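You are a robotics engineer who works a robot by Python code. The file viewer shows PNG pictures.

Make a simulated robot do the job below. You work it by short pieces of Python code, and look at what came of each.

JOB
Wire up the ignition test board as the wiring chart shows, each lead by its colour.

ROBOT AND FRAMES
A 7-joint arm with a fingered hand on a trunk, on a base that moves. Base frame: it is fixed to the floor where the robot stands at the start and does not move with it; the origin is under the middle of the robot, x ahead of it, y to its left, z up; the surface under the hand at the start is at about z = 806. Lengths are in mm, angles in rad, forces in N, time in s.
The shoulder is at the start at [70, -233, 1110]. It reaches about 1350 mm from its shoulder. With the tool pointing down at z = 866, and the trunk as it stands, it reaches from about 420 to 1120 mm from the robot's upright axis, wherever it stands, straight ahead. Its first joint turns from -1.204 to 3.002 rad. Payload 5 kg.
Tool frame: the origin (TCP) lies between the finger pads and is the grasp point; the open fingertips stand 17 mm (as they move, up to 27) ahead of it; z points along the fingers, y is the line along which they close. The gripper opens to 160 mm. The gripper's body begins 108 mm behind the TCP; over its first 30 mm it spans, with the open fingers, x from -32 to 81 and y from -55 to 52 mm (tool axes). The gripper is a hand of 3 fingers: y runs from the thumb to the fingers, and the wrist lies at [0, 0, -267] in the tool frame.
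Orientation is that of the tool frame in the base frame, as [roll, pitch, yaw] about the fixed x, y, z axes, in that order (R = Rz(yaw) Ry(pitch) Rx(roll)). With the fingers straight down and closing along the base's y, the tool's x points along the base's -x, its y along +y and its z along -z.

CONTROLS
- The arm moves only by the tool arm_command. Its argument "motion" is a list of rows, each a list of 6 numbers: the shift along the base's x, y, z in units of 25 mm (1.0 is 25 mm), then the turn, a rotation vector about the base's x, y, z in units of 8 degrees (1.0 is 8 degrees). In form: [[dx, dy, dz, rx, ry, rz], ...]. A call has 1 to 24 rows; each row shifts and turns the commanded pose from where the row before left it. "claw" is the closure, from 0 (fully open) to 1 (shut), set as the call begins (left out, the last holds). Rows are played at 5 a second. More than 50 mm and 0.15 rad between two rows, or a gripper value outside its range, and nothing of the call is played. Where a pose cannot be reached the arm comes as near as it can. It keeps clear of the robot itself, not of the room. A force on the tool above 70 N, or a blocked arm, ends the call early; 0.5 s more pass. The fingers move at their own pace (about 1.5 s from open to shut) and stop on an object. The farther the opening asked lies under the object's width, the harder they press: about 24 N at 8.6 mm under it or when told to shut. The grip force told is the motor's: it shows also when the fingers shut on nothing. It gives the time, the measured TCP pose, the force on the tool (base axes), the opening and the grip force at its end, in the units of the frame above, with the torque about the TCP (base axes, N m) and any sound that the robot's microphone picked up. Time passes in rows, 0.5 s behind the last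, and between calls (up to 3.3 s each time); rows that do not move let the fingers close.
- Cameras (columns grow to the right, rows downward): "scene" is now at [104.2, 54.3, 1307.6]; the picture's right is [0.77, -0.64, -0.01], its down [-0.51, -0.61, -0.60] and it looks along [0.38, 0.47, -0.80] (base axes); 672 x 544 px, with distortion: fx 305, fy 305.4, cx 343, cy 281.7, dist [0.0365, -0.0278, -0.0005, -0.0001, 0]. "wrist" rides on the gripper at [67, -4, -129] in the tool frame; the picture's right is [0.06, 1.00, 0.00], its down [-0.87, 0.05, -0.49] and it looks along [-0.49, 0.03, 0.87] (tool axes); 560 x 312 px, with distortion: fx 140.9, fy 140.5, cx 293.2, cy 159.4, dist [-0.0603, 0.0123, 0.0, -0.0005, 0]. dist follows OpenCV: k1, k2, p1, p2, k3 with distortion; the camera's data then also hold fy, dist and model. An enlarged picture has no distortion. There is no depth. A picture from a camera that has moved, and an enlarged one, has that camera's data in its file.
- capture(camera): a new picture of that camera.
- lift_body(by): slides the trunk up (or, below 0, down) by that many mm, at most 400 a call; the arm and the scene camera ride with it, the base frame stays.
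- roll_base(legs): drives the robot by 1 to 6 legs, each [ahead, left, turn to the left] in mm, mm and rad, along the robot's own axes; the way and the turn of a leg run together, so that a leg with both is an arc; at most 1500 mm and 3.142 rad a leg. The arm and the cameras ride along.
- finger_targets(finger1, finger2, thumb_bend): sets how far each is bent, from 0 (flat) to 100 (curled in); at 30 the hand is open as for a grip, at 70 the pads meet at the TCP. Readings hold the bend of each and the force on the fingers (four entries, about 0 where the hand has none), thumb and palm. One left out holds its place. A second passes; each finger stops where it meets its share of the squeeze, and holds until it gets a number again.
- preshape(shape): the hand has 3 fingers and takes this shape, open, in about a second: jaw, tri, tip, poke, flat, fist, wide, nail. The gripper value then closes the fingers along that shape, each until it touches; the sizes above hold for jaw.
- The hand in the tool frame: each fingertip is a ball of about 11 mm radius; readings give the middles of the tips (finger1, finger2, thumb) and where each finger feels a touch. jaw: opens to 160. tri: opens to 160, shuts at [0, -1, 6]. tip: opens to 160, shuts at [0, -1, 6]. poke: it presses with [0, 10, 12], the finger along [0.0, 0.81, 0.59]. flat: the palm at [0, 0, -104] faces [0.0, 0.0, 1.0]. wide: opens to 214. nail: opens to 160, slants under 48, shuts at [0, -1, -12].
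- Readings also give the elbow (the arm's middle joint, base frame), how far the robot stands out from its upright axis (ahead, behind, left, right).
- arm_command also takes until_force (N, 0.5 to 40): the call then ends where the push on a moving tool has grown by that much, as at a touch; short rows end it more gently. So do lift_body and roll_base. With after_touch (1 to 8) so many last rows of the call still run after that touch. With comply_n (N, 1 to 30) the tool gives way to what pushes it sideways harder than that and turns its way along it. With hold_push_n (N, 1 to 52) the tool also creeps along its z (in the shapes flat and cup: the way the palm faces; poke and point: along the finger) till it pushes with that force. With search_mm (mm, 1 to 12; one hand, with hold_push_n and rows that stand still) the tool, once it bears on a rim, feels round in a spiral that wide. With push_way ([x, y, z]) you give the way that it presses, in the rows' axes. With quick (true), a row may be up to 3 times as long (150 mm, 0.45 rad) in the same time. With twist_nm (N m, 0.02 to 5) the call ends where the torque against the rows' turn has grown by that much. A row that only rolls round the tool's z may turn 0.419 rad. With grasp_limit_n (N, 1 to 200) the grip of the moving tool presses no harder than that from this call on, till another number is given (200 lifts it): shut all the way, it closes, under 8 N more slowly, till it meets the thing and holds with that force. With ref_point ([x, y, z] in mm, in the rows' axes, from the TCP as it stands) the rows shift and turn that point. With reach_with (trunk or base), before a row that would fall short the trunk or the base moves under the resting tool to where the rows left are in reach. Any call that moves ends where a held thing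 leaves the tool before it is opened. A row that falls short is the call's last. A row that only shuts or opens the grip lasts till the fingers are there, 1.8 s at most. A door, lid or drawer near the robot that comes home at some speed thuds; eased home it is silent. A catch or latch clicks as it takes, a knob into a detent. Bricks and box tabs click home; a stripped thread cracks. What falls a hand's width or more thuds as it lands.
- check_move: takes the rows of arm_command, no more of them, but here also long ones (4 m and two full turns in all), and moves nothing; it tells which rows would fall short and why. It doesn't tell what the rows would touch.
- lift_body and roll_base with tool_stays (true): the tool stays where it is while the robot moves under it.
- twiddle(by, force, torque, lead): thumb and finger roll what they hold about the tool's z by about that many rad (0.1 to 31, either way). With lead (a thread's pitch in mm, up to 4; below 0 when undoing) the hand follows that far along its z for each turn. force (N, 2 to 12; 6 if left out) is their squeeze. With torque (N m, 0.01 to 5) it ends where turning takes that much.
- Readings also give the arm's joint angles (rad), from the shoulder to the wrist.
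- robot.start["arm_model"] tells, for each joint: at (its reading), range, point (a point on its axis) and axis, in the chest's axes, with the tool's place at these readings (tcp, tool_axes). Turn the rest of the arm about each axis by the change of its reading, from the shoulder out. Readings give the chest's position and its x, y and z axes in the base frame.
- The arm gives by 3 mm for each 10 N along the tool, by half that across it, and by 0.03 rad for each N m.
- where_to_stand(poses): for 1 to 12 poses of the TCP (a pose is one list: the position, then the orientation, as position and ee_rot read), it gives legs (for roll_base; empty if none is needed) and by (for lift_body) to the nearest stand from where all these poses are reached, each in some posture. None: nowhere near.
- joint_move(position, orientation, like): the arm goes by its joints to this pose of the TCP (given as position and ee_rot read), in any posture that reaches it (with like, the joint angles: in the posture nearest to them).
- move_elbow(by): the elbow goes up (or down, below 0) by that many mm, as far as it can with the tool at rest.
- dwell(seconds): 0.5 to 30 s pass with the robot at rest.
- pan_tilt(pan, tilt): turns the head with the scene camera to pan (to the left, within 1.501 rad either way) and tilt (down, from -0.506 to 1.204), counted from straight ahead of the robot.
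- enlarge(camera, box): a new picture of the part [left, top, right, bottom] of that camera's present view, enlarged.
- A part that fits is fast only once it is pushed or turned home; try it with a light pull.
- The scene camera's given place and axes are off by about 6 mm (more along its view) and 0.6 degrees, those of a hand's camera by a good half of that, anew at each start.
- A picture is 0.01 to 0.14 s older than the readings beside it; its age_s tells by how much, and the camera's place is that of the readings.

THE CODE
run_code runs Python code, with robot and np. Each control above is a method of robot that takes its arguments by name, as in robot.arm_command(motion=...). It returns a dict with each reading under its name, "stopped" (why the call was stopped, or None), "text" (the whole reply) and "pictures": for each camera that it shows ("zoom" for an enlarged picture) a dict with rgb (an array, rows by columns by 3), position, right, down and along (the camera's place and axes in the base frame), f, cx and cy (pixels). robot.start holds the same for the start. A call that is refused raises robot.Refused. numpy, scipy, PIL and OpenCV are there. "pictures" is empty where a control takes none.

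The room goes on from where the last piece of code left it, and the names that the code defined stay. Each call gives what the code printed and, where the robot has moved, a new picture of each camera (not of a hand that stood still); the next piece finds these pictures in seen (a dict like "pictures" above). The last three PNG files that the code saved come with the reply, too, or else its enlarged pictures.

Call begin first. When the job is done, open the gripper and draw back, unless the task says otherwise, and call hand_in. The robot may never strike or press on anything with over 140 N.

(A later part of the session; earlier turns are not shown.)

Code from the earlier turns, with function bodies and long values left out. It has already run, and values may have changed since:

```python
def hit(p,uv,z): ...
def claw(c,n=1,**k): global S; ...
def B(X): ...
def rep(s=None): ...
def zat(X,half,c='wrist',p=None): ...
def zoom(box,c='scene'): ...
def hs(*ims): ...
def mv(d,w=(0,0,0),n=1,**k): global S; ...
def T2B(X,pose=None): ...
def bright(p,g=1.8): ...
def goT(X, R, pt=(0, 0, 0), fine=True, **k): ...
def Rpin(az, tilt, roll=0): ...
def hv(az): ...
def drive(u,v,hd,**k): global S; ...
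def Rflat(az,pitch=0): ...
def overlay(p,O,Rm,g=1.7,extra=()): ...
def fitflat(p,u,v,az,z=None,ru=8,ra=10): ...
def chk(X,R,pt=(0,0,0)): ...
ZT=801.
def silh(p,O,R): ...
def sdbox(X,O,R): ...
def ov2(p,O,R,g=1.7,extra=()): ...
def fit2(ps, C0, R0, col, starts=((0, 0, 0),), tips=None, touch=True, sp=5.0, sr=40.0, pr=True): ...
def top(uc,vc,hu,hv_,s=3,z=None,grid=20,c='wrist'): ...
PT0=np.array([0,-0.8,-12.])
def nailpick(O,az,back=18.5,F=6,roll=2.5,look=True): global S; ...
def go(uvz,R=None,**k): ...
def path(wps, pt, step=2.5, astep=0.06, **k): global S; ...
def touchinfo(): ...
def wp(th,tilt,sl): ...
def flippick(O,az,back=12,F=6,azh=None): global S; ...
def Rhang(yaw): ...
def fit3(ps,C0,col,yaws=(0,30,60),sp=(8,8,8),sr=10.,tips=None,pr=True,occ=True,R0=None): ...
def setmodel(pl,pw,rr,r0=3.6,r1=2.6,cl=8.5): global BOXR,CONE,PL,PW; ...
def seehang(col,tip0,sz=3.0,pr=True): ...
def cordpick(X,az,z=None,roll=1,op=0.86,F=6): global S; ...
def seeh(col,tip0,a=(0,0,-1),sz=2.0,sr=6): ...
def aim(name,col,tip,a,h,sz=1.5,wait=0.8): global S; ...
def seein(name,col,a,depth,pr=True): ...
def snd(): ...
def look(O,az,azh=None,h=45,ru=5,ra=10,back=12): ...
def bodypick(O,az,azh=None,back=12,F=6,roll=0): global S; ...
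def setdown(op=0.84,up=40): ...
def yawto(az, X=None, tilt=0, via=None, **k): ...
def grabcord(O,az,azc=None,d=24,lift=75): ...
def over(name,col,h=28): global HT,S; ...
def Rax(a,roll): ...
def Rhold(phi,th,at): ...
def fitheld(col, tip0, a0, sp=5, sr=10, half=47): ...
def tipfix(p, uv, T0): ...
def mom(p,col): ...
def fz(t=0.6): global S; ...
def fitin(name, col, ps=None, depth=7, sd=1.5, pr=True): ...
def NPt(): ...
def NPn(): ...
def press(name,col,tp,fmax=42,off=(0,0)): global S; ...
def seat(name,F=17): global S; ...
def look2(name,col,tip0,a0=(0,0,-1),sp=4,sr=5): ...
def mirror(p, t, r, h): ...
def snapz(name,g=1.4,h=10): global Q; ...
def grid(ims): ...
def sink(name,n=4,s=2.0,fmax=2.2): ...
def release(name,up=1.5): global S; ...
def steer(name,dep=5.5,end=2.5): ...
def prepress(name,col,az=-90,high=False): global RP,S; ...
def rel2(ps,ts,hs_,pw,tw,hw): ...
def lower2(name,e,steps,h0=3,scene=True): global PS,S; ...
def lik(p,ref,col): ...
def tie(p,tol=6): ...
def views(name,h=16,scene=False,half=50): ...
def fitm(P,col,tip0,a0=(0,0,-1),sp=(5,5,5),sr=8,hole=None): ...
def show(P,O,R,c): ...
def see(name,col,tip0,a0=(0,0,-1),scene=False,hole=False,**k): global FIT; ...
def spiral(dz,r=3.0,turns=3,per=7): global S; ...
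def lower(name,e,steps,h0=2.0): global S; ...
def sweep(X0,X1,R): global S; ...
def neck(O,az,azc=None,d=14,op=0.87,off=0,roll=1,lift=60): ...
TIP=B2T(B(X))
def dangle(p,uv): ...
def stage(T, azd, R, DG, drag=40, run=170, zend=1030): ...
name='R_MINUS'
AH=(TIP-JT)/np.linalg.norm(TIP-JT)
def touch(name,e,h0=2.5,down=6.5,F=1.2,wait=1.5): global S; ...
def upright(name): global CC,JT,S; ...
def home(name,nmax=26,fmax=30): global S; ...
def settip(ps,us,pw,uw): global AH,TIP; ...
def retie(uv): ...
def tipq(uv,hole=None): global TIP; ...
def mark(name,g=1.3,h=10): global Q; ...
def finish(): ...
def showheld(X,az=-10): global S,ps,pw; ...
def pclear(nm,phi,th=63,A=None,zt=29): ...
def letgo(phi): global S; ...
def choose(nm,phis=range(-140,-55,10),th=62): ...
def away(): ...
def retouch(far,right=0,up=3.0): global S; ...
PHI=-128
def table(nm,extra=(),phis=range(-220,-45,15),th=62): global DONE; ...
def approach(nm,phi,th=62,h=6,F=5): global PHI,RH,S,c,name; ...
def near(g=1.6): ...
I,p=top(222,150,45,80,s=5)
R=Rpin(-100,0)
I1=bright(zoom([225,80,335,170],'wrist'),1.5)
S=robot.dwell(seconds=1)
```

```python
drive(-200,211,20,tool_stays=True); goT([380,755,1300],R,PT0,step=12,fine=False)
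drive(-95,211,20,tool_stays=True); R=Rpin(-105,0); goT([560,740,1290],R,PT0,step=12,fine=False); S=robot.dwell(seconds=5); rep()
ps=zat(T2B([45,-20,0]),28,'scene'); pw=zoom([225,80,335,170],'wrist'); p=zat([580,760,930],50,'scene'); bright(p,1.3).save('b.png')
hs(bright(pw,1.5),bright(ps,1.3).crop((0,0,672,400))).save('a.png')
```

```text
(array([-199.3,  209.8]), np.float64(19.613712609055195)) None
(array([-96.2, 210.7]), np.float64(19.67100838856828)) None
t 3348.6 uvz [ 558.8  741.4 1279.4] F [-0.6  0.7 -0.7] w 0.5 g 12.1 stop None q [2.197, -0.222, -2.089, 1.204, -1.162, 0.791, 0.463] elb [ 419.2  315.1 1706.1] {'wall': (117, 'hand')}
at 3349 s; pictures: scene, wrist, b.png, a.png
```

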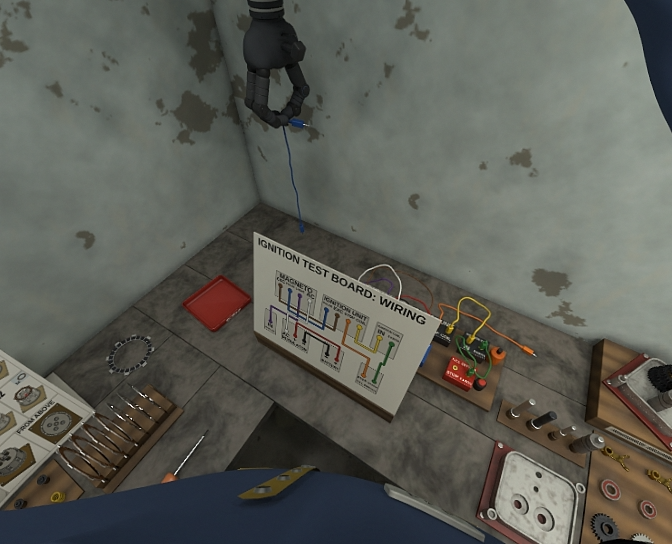

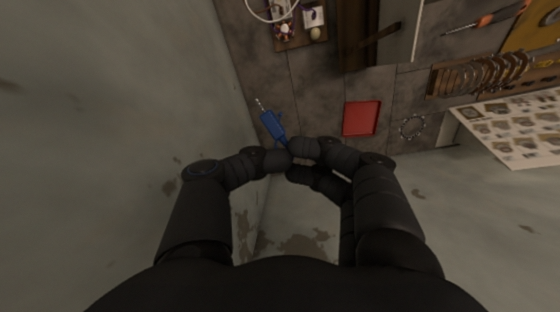

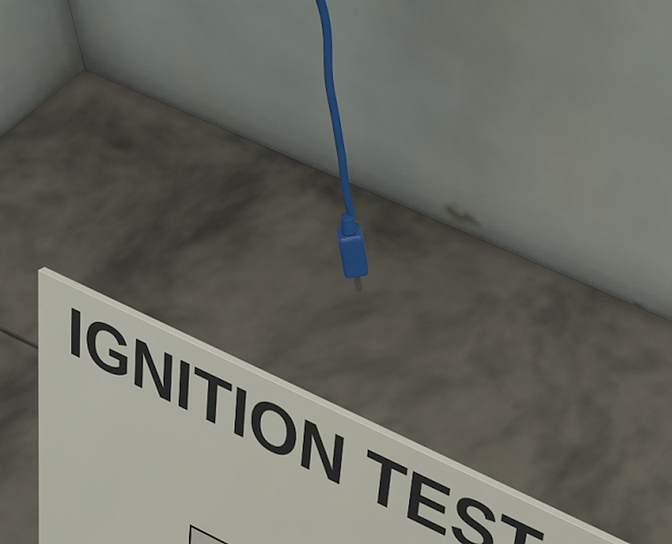

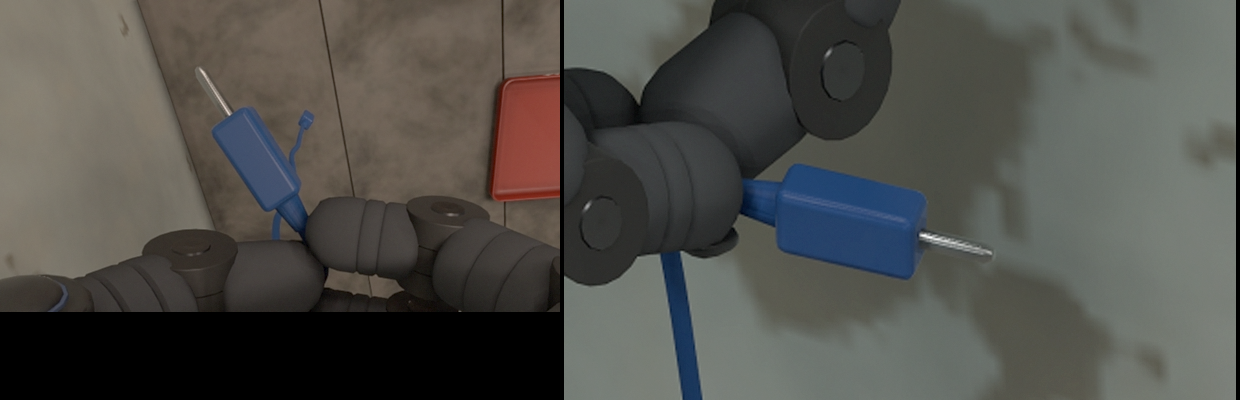

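```python
settip(ps,(430,256),pw,(197,68))
DG=dangle(p,(358,292))
T=[595,735]; stage(T,-98,R,DG,zend=1070)
X=np.array([*T,ZT])-DG
goT(np.r_[(X+hv(-98)*280)[:2],1060],R,PT0,step=10,fine=False); rep()
p=zoom([200,60,380,260],'wrist'); bright(p,1.5).save('a.png'); choose('M_PULSE',range(-110,-75,5),62)
```

```text
held tip [ 53.7 -34.1  -1.3] [0.3 0.3] 51.617670700785766
dangle [  25.8   12.3 -377.4] 12.384532432591055
t 3367.8 uvz [ 529.8  444.9 1047.2] F [-1.   0.6 -0.4] w 0.5 g 12.1 stop None q [2.033, 0.262, -2.168, 1.972, -0.976, 0.23, 0.674] elb [ 561.4   77.4 1629.2] {'wall': (115, 'upper'), 'chart': (107, 'hand')}
-110 [(6, 'M_LIGHT', 2), (8, 'M_AC', 3)] (64, 'top', 9)
-105 [(8, 'M_LIGHT', 2), (13, 'M_AC', 3)] (64, 'top', 9)
-100 [(11, 'M_LIGHT', 2), (19, 'M_AC', 12)] (64, 'top', 9)
-95 [(13, 'M_LIGHT', 4), (21, 'M_EXC', 6)] (64, 'top', 9)
-90 [(15, 'M_LIGHT', 4), (19, 'I_EXC', 0)] (64, 'top', 9)
-85 [(11, 'I_EXC', 0), (15, 'M_LIGHT', 6)] (64, 'top', 9)
-80 [(5, 'I_EXC', 0), (14, 'M_LIGHT', 6)] (64, 'top', 9)
at 3368 s; pictures: scene, wrist, a.png
```

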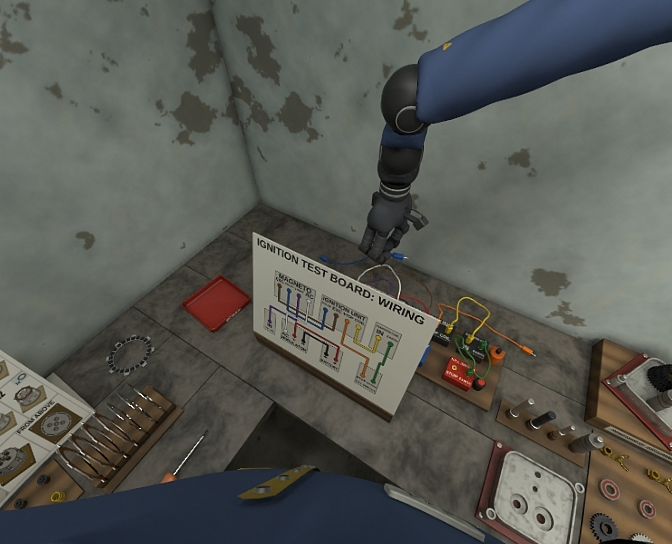

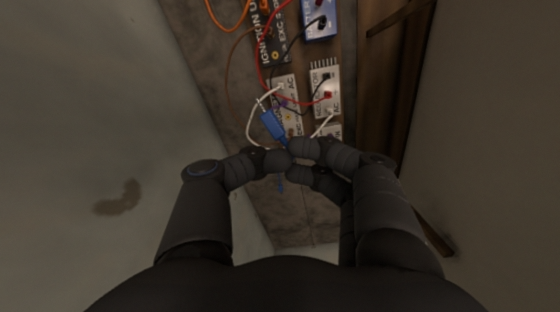

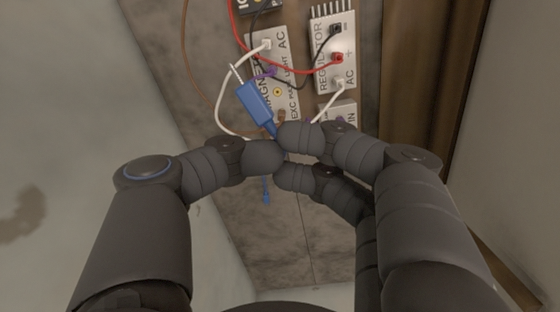

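```python
print(B(hit(p,(267,202),807)))
approach('M_PULSE',-95,th=62)
```

```text
[619.9 706.2 807. ]
(65, 'top', 9) cam [497.1 323.9 895.5]
stop None
t 3377.7 uvz [545.7 480.8 908.5] F [ 0.6 -0.3 -0.5] w 0.5 g 12.2 stop None q [1.37, 0.773, -2.119, 2.011, 0.136, -0.204, 0.227] elb [ 559.3 -194.5 1306.4] {'wall': (114, 'upper'), 'top': (83, 'hand')}
[251. 103.] [265. 134.] []
at 3378 s; pictures: scene, wrist, a.png
```

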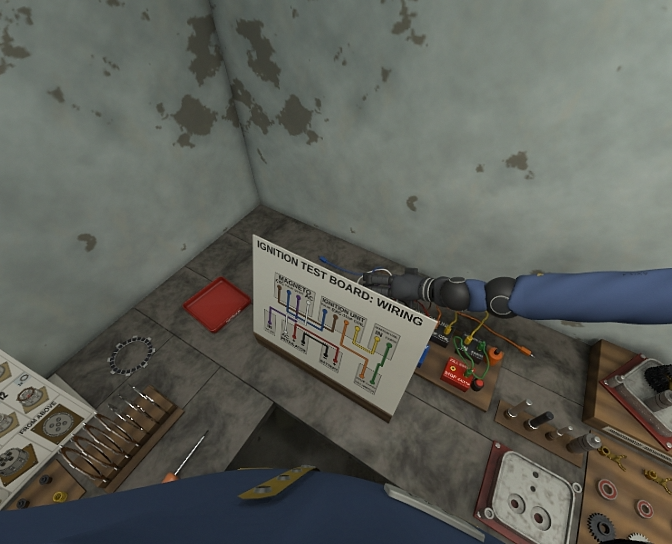

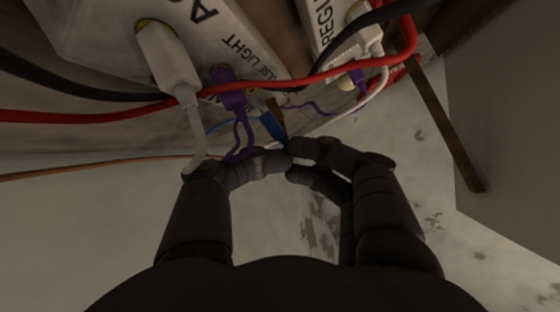

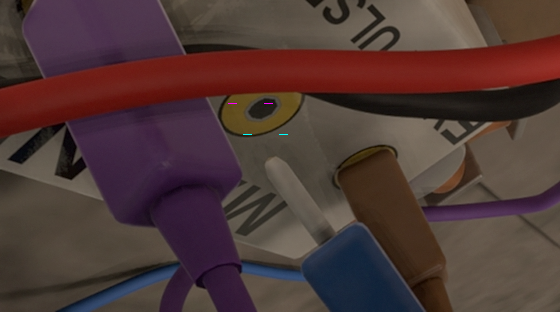

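```python
e=tipq((269,158),(262,107)); e=e-away()*2.5; touch(name,e); near()
```

```text
off [-0.   1.2  0. ]
TIP [ 50.3 -33.7  -1.6] e [ 2.4 -0.9  7.8]
[259. 103.] [265. 131.] []
tip z [-0.8  3.4 -2.8] False [0.3 0.  0.5]
[258. 100.] [262.  85.] []
at 3384 s; pictures: scene, wrist, a.png
```

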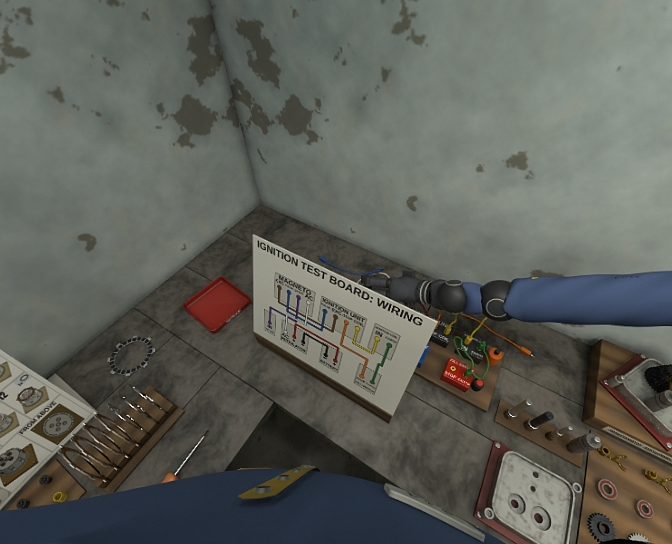

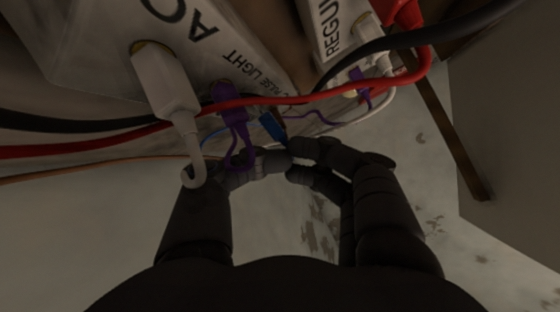

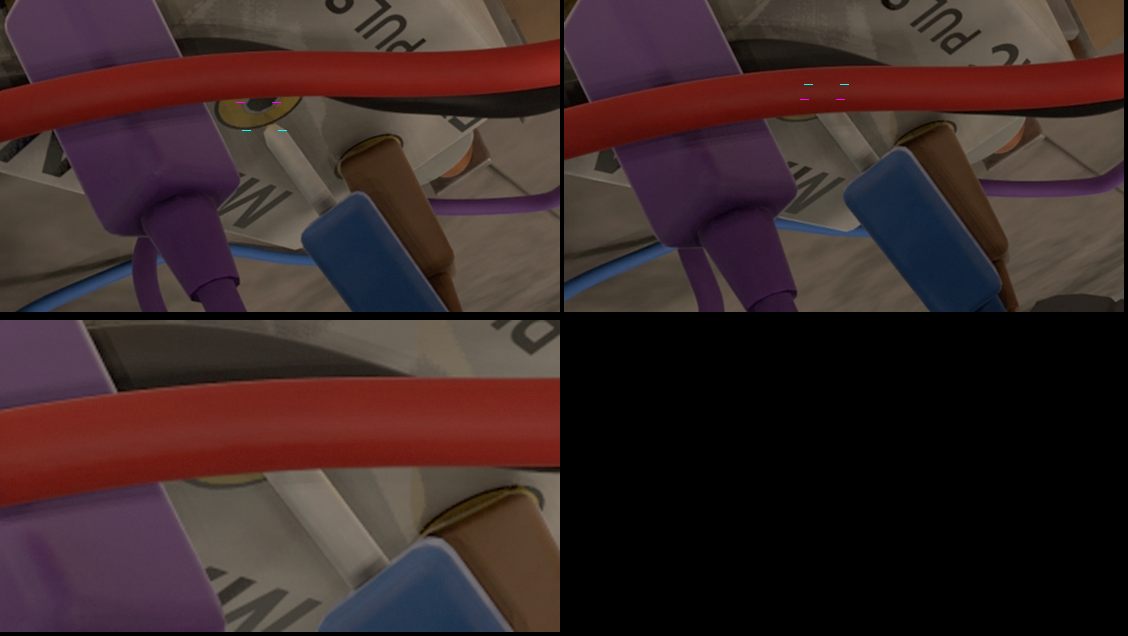

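```python
X=T2B(TIP)+[0,0,5]; mv([0,0,5],n=3); RH=Rhold(PHI,55,AH); goT(X,RH,TIP,step=4,astep=0.03); S=robot.dwell(seconds=1.5); mark(name).save('a.png'); near()
```

```text
[264. 106.] [293. 118.] []
at 3389 s; pictures: scene, wrist, a.png
```

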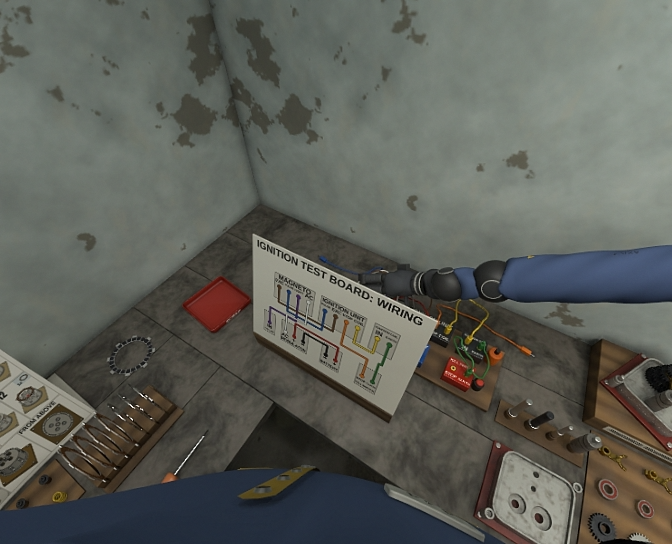

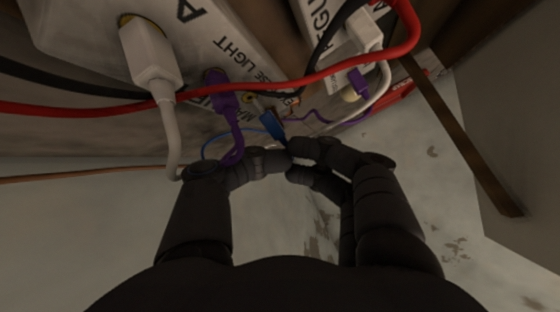

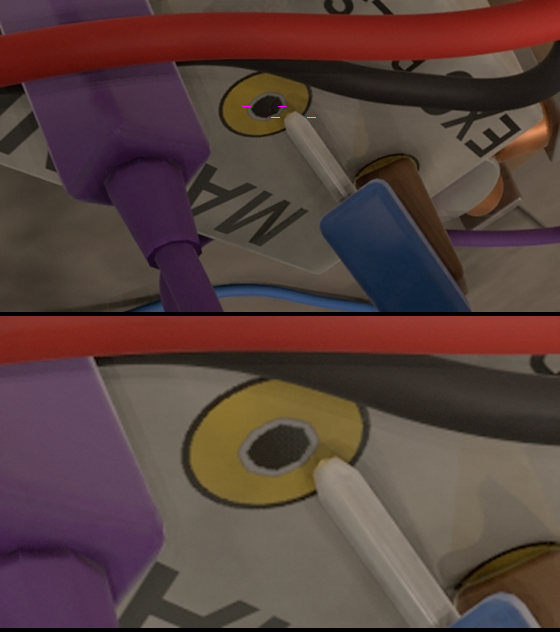

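```python
e=tipq((288,112),(267,106)); e=e-away()*2.0; touch(name,e); near()
```

```text
off [-0.3  1.4  0. ]
TIP [ 51.1 -34.4  -1.7] e [-2.3  1.   2.2]
[266. 106.] [269. 124.] []
tip z [ 0.8  3.2 -3.7] False [ 0.5 -0.4  1. ]
[269. 105.] [262.  93.] []
at 3396 s; pictures: scene, wrist, a.png
```

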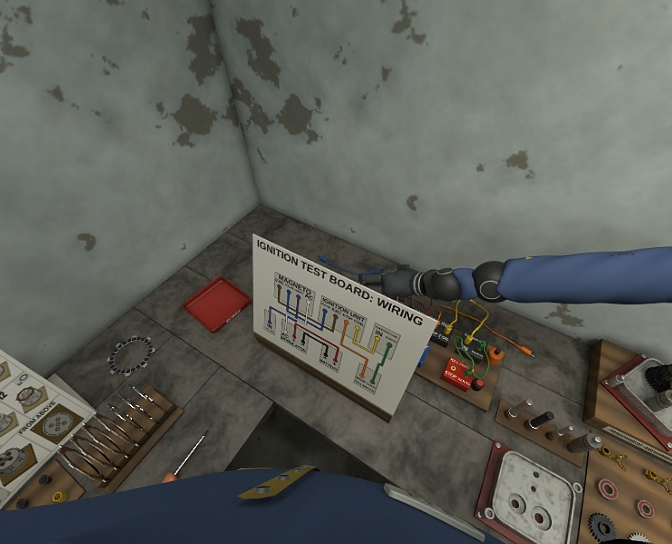

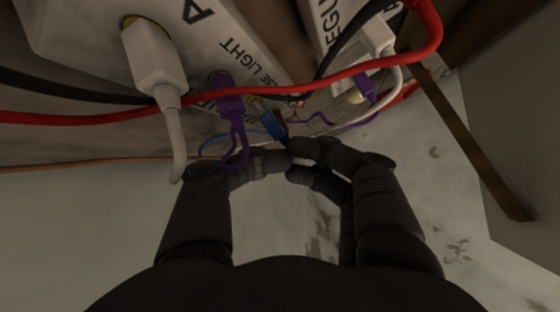

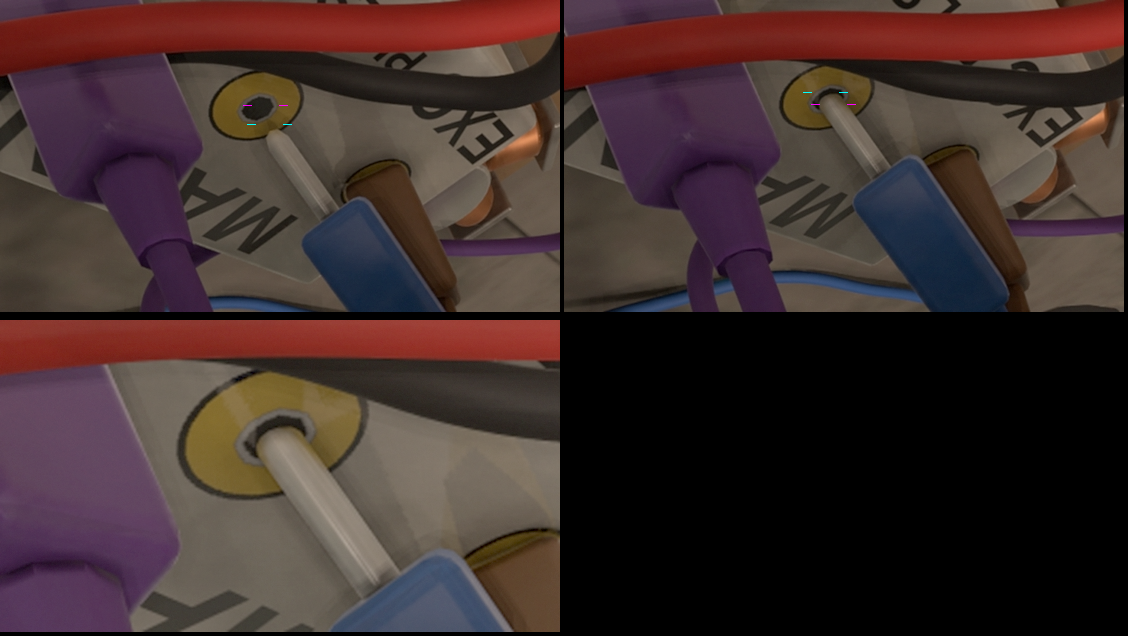

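```python
I=finish()
```

```text
JT [12.9 -6.7 -5.9] r0 [ 1.6 25.5 37.3] [ 2.9 23.2 37.7]F1.9 [-0.7 16.2 42.5]F1.9 [ 2.3 11.9 40.9]F6.1 [ 0.6  9.7 41.7]F4.2 [-1.3  3.7 41.2]F2.2 [ 1.1  0.5 41.9]F0.5
M_PULSE SNAP 43/2 41/3 39/3 39/4 37/5 36/7 35/9 34/9 31/7 seat 9 [ 1.5 -0.2 30.5] [0.7 1.6 8.6]
up [ 0.2 -0.1  0.3] None
t 3426.3 uvz [531.9 447.1 977.7] F [ 0.2 -0.1  0.3] w 87.4 g 0.0 stop None q [1.883, 0.271, -2.126, 1.927, -1.04, 0.117, 1.051] elb [ 585.8   81.3 1550.4] {'wall': (86, 'upper')}
at 3426 s; pictures: scene, wrist, a.png
```

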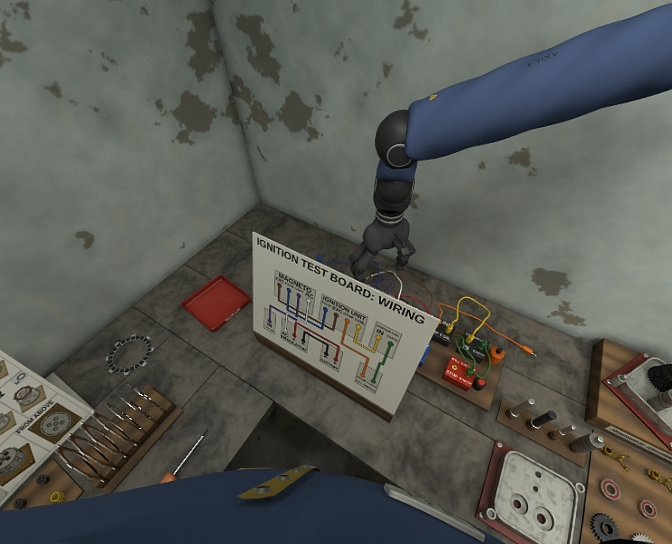

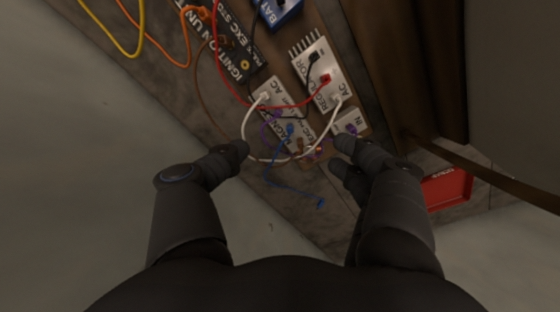

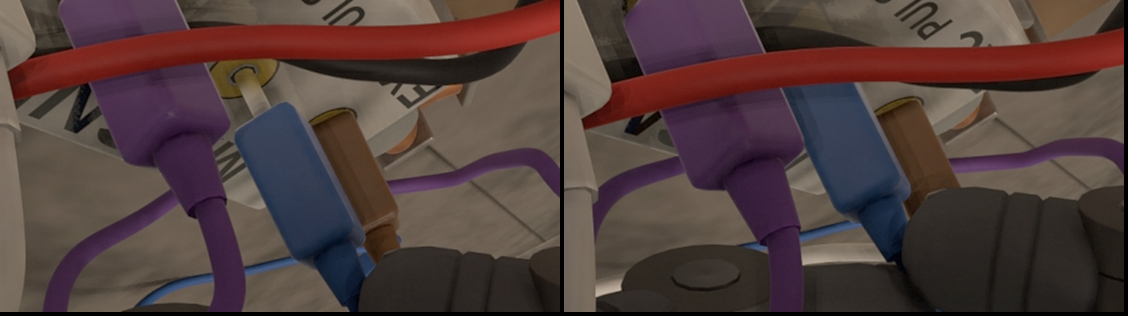

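```python
mv([0,0,70],n=4); claw(0.87,3)
yawto(-40,[560,580,1060]); yawto(70,[590,690,960]); rep()
I,p=top(600,690,100,110,s=4); I.save('a.png')
```

```text
t 3437.6 uvz [590.8 690.3 947.2] F [-0.9 -1.  -0.1] w 20.2 g 0.1 stop None q [1.834, -0.173, -2.255, 1.302, -0.915, 0.428, -2.496] elb [ 511.7  313.2 1523.6] {'wall': (82, 'hand')}
at 3438 s; pictures: scene, wrist, a.png
```

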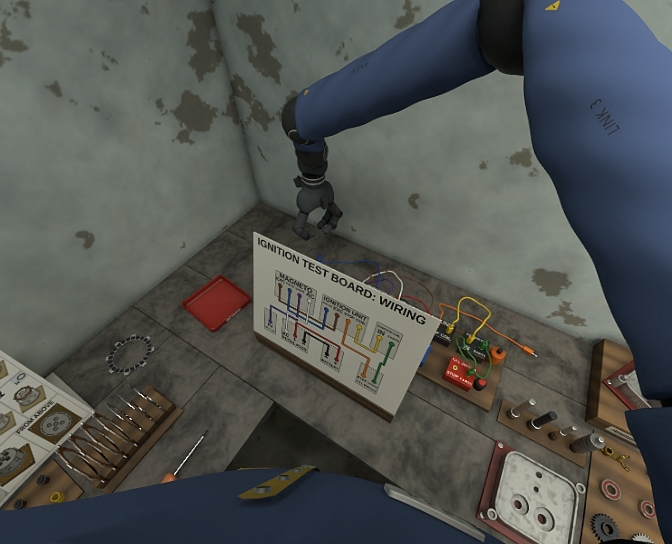

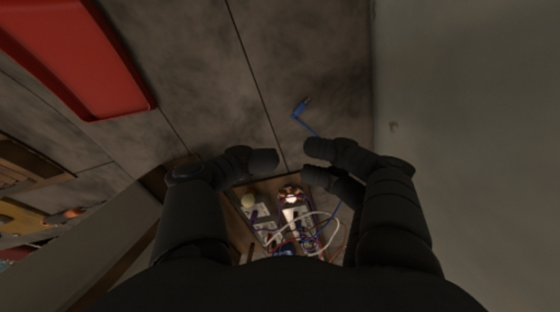

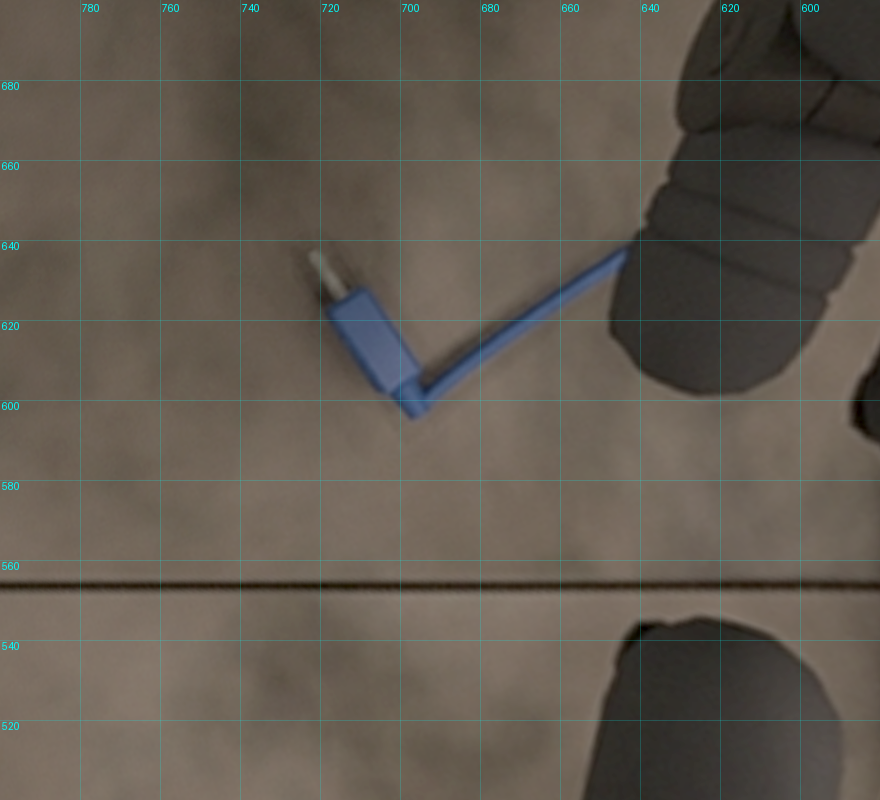

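```python
yawto(40,[585,680,875]); claw(0.6,4)
I,p=top(620,680,60,70,s=5); ps=zat([620,670,815],30,'scene'); hs(I,bright(ps,1.6)).save('a.png'); rep()
```

```text
t 3441.2 uvz [587.5 679.2 862.1] F [-0.1 -0.1  0.2] w 63.4 g 0.1 stop None q [1.649, -0.129, -2.152, 1.239, -1.025, 0.25, -2.079] elb [ 534.9  297.9 1427.2] {'wall': (91, 'hand'), 'top': (89, 'hand')}
at 3441 s; pictures: scene, wrist, a.png
```

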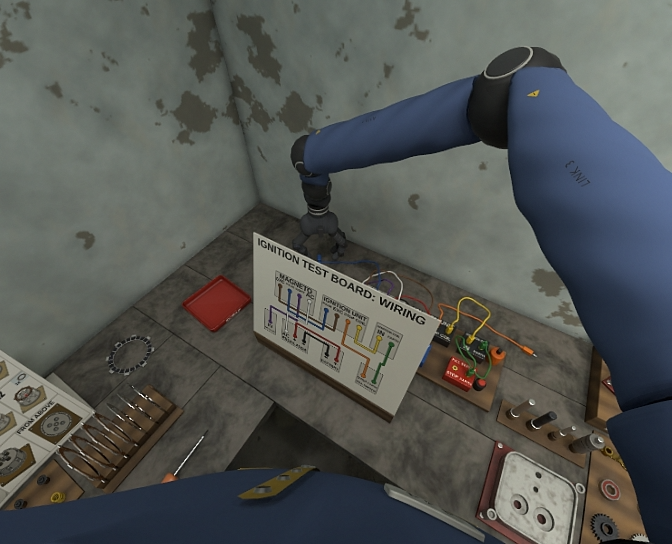

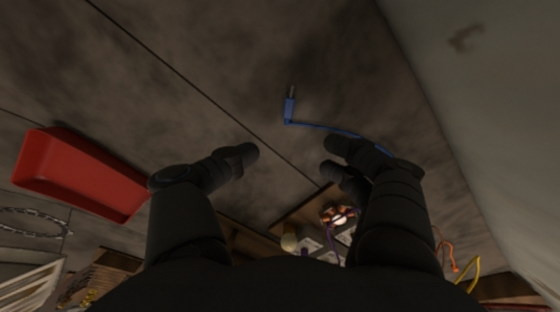

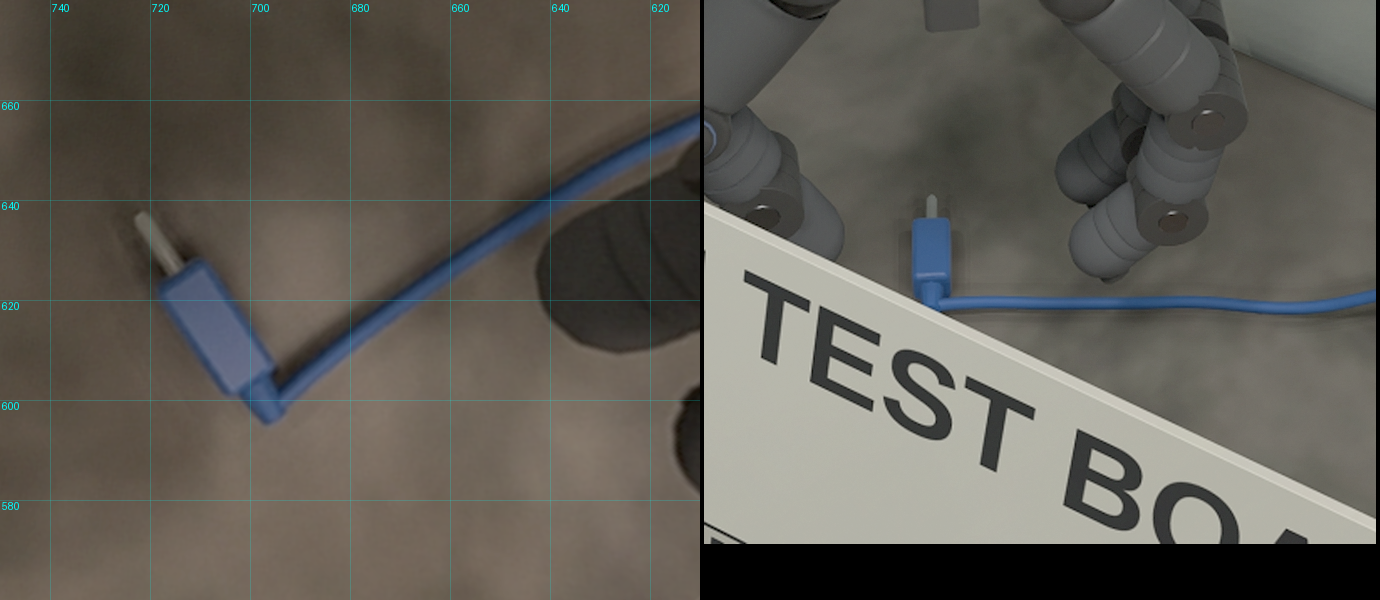

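```python
O=np.array([625.5,713.5,807.]); az=33.5
p=zat(O-hv(az)*18,50,'wrist'); O,az,sc=fitflat(p,O[0],O[1],az,z=O[2],ru=4,ra=10); print(O,az,sc); IMP=overlay(p,O,Rflat(az))
mv([0,0,40],n=3); claw(0.82,3); G=O-hv(az)*13; yawto(az-180,[G[0],G[1],900]); goT([G[0],G[1],850],Rpin(az-180,0),PT0,step=12); rep()
bodypick(O,az,az-180,back=13)
I=bright(zoom([235,110,345,200],'wrist'),1.6); hs(IMP,I).save('a.png'); rep()
```

```text
[625.4 714.2 807. ] 33.66061805570438 74.273992891653
t 3453.7 uvz [617.2 707.5 836. ] F [-0.2 -0.5 -0.7] w 29.0 g 0.0 stop None q [1.456, -0.157, -1.948, 0.962, -1.206, 0.103, 0.915] elb [ 521.1  312.3 1345.4] {'wall': (78, 'hand'), 'top': (63, 'hand')}
down [-0.2  0.9 -1.1] True
shut 9.5 [2.1, 3.4, 0.0, 0.0, 3.7, 0.0]
up 7.7 None
t 3460.8 uvz [614.9 709.1 821.7] F [ 0.9 -0.4  0.5] w 7.7 g 4.3 stop None q [1.435, -0.171, -1.95, 0.93, -1.208, 0.091, 0.901] elb [ 512.9  315.9 1335.7] {'wall': (80, 'hand'), 'top': (50, 'hand')}
at 3461 s; pictures: scene, wrist, a.png
```

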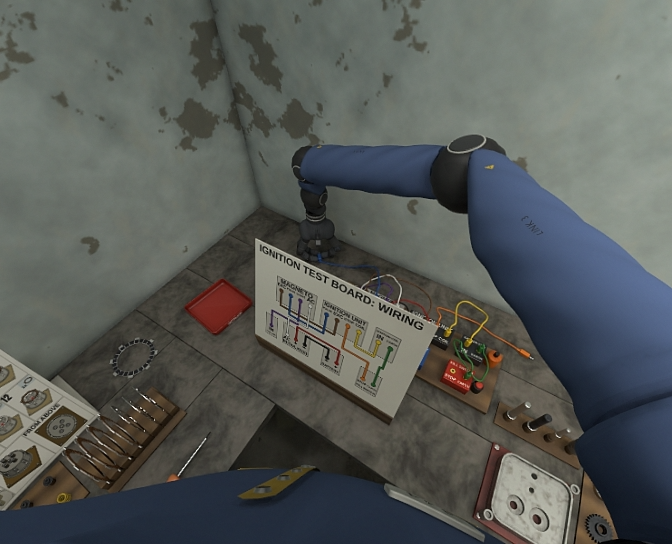

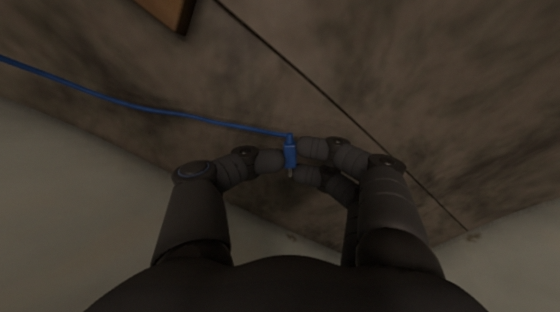

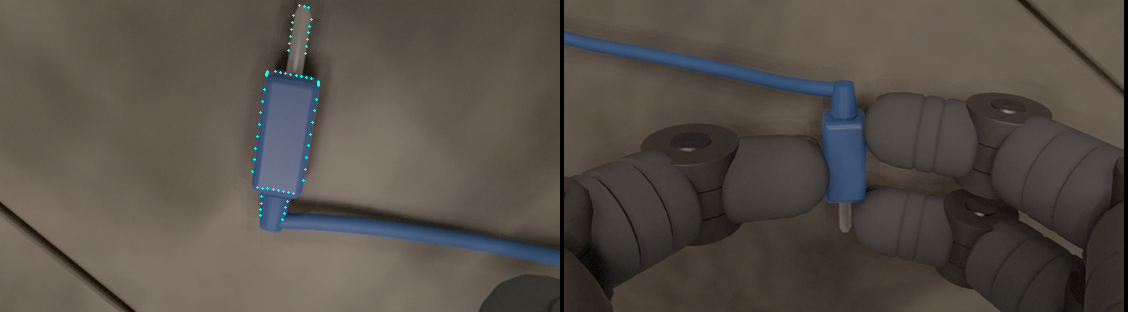

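```python
goT([612,735,830],Rpin(-110,0),PT0,step=6,astep=0.06,fine=False,until_force=3); goT([605,758,826],Rpin(-72,0),PT0,step=6,astep=0.06,fine=False,until_force=3); S=robot.dwell(seconds=1); rep()
bright(zoom([200,20,380,200],'wrist'),1.6).save('a.png')
```

```text
t 3467.8 uvz [604.4 756.1 814.1] F [-0.  -0.2 -0.3] w 6.4 g 4.1 stop None q [1.454, -0.3, -2.105, 0.787, -1.124, 0.258, -0.367] elb [ 473.7  374.9 1344.3] {'wall': (70, 'hand'), 'top': (40, 'hand')}
at 3468 s; pictures: scene, wrist, a.png
```

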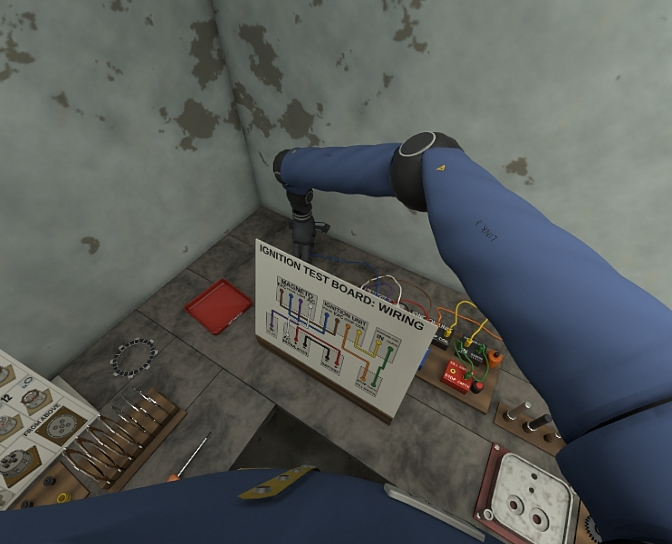

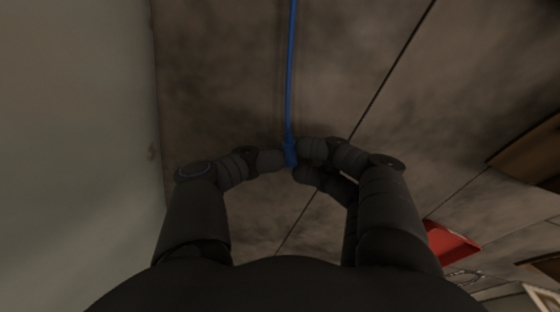

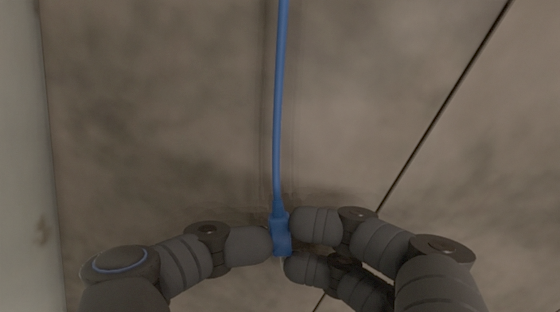

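```python
goT([622,762,822],Rpin(-78,0),PT0,step=5,astep=0.06,fine=False,until_force=3)
setdown(op=0.80,up=70); claw(0.87,3)
yawto(90,[620,725,880]); rep()
I,p=top(625,740,60,80,s=5); I.save('a.png')
```

```text
t 3482.2 uvz [619.6 726.1 868.4] F [0.5 0.3 0.6] w 20.3 g 0.0 stop None q [1.712, -0.255, -2.313, 1.072, -0.909, 0.464, -2.93] elb [ 496.1  356.2 1439.7] {'wall': (53, 'hand'), 'top': (96, 'hand')}
at 3482 s; pictures: scene, wrist, a.png
```

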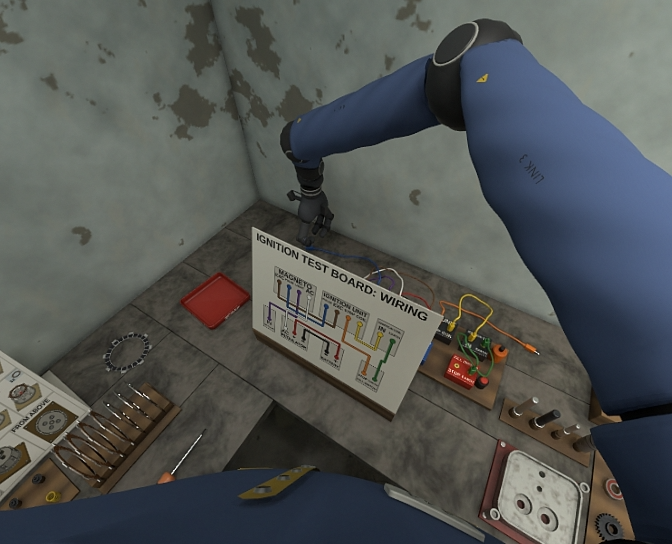

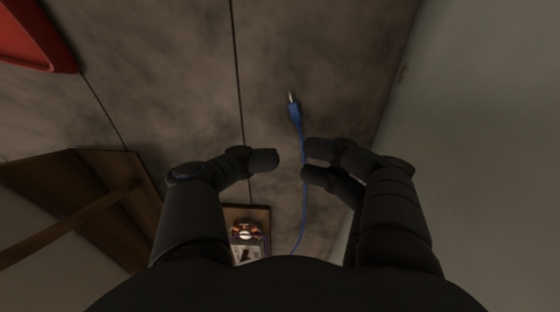

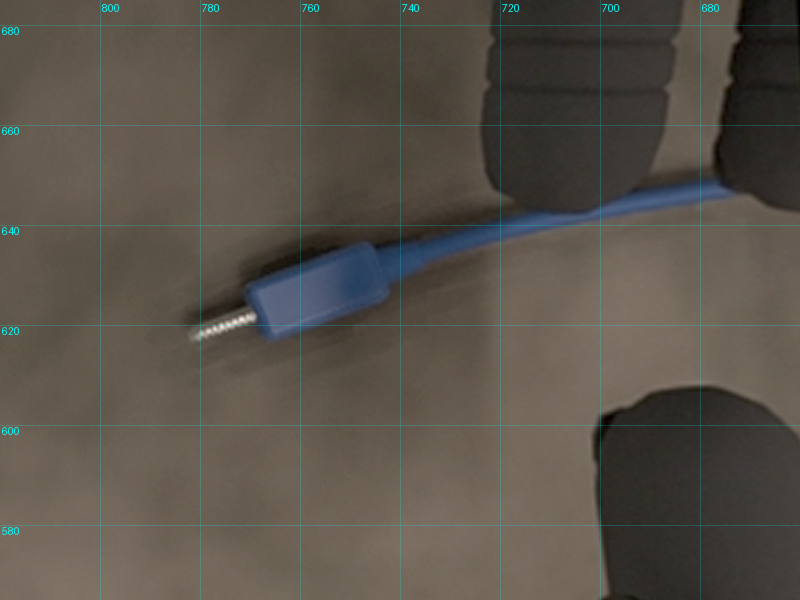

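```python
mv([0,0,20],n=2); yawto(-254,[632,722,890]); rep()
O,az=look(np.array([622,769,807.]),110,-254,back=40)
I,p=top(632,735,40,55,s=6); hs(IMP,I).save('a.png'); rep()
```

```text
t 3494.7 uvz [633.2 722.9 877.3] F [ 0.1 -0.1  0.6] w 20.8 g 0.0 stop None q [1.539, -0.162, -1.864, 0.946, -1.314, 0.136, 2.766] elb [ 520.3  319.2 1344.4] {'wall': (38, 'hand'), 'top': (104, 'hand')}
plug [623.5 768.1 807. ] 109.4 77
t 3495.7 uvz [636.1 732.7 845.1] F [ 0.1  0.1 -0.3] w 20.8 g 0.1 stop None q [1.487, -0.204, -1.894, 0.846, -1.283, 0.131, 2.717] elb [ 505.6  337.5 1321.1] {'wall': (35, 'hand'), 'chart': (115, 'upper'), 'top': (71, 'hand')}
at 3496 s; pictures: scene, wrist, a.png
```

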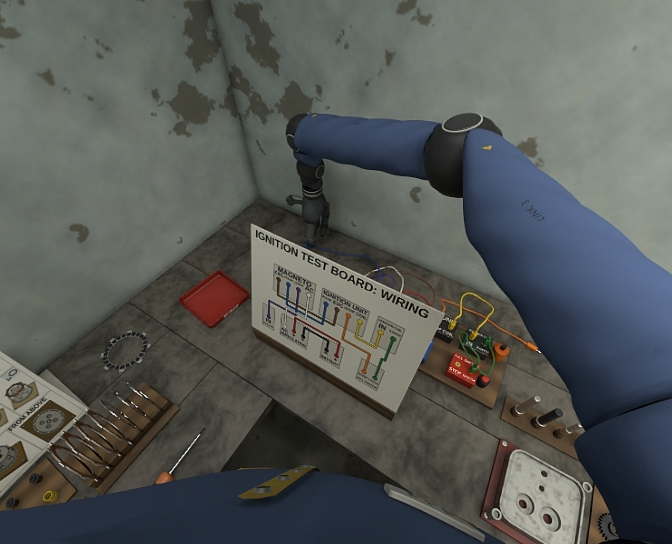

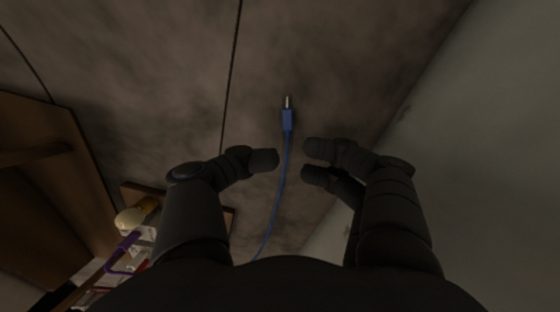

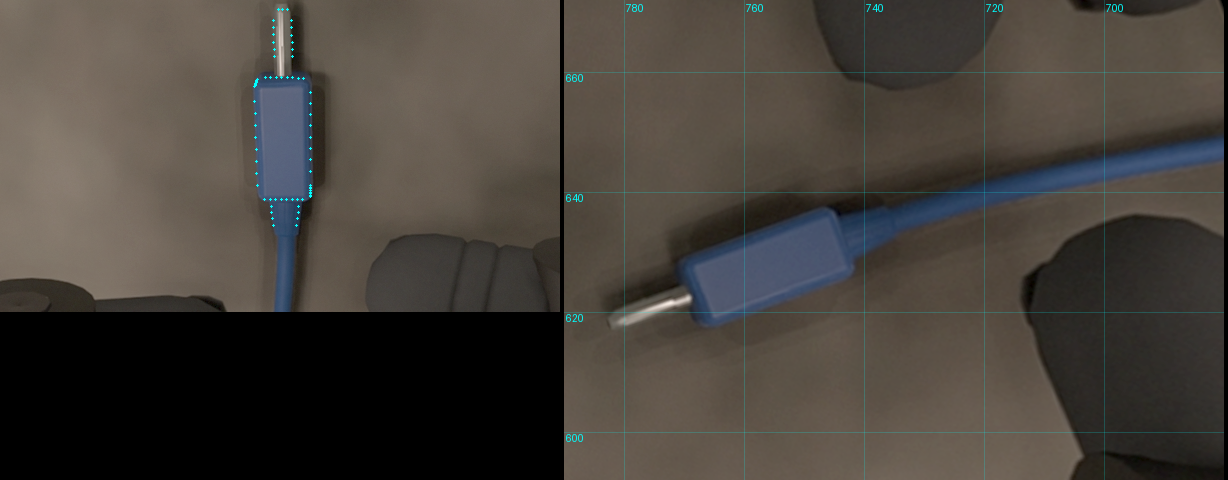

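```python
cordpick([639.5,721.3],-254,ZT,roll=1,op=0.87,F=12); mv([0,0,16],n=2); mv([-10,-15,44],n=6); bright(zoom([235,100,345,190],'wrist'),1.7).save('b.png'); rep()
```

```text
down 0.3
shut 0.2 [[14.2, 6.9, -12.7], [-14.5, 6.2, -11.4], [0.1, -10.0, -13.1]] [[16.2, -1.0, -8.2], None, [0.0, -10.4, -2.2]] [0.7, 0.0, 0.1, 0.0, 1.3, 0.0]
t 3505.3 uvz [629.7 704.5 855.8] F [ 0.3 -0.5  0.3] w 0.2 g 11.7 stop None q [1.494, -0.124, -1.866, 1.004, -1.278, 0.059, 2.784] elb [ 531.1  301.9 1336.7] {'wall': (43, 'hand'), 'top': (83, 'hand')}
at 3506 s; pictures: scene, wrist, b.png
```

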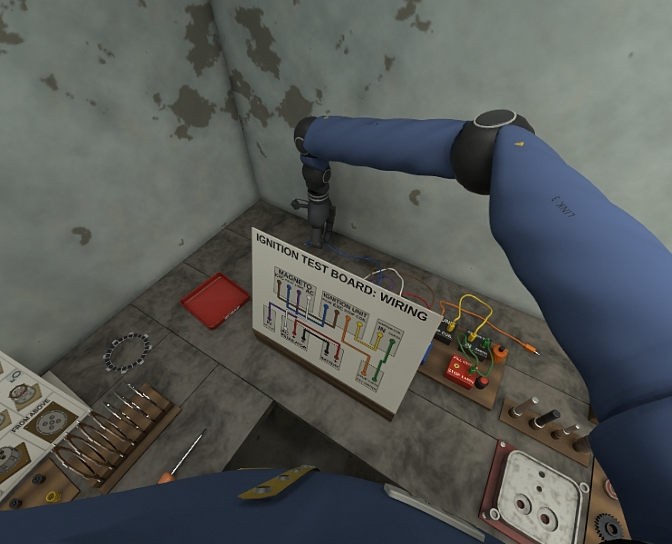

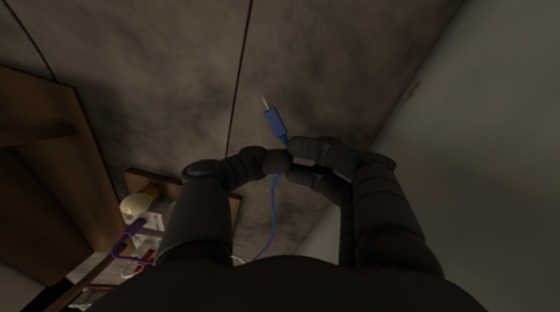

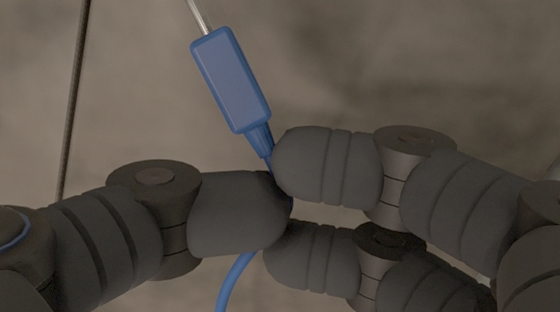

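```python
goT([600,640,1010],Rpin(-240,0),PT0,step=14,fine=False)
goT([560,530,1130],Rpin(-200,0),PT0,step=14,astep=0.1,fine=False)
goT([545,420,1160],Rpin(-160,0),PT0,step=14,astep=0.1,fine=False); rep()
showheld([550,300,1090],az=-135)
```

```text
t 3517.3 uvz [ 543.   422.7 1147.4] F [-1.5  0.3  0.3] w 0.2 g 12.5 stop None q [2.082, 0.368, -2.004, 1.979, -1.168, 0.337, 1.567] elb [ 552.9   13.3 1651.6] {}
t 3522.3 uvz [ 550.3  300.4 1077.5] F [-0.1  0.6 -0.6] w 0.2 g 12.0 stop None q [2.075, 0.548, -2.152, 2.135, -1.098, 0.202, 1.066] elb [ 555.7  -82.2 1623.9] {}
at 3523 s; pictures: scene, wrist, a.png
```

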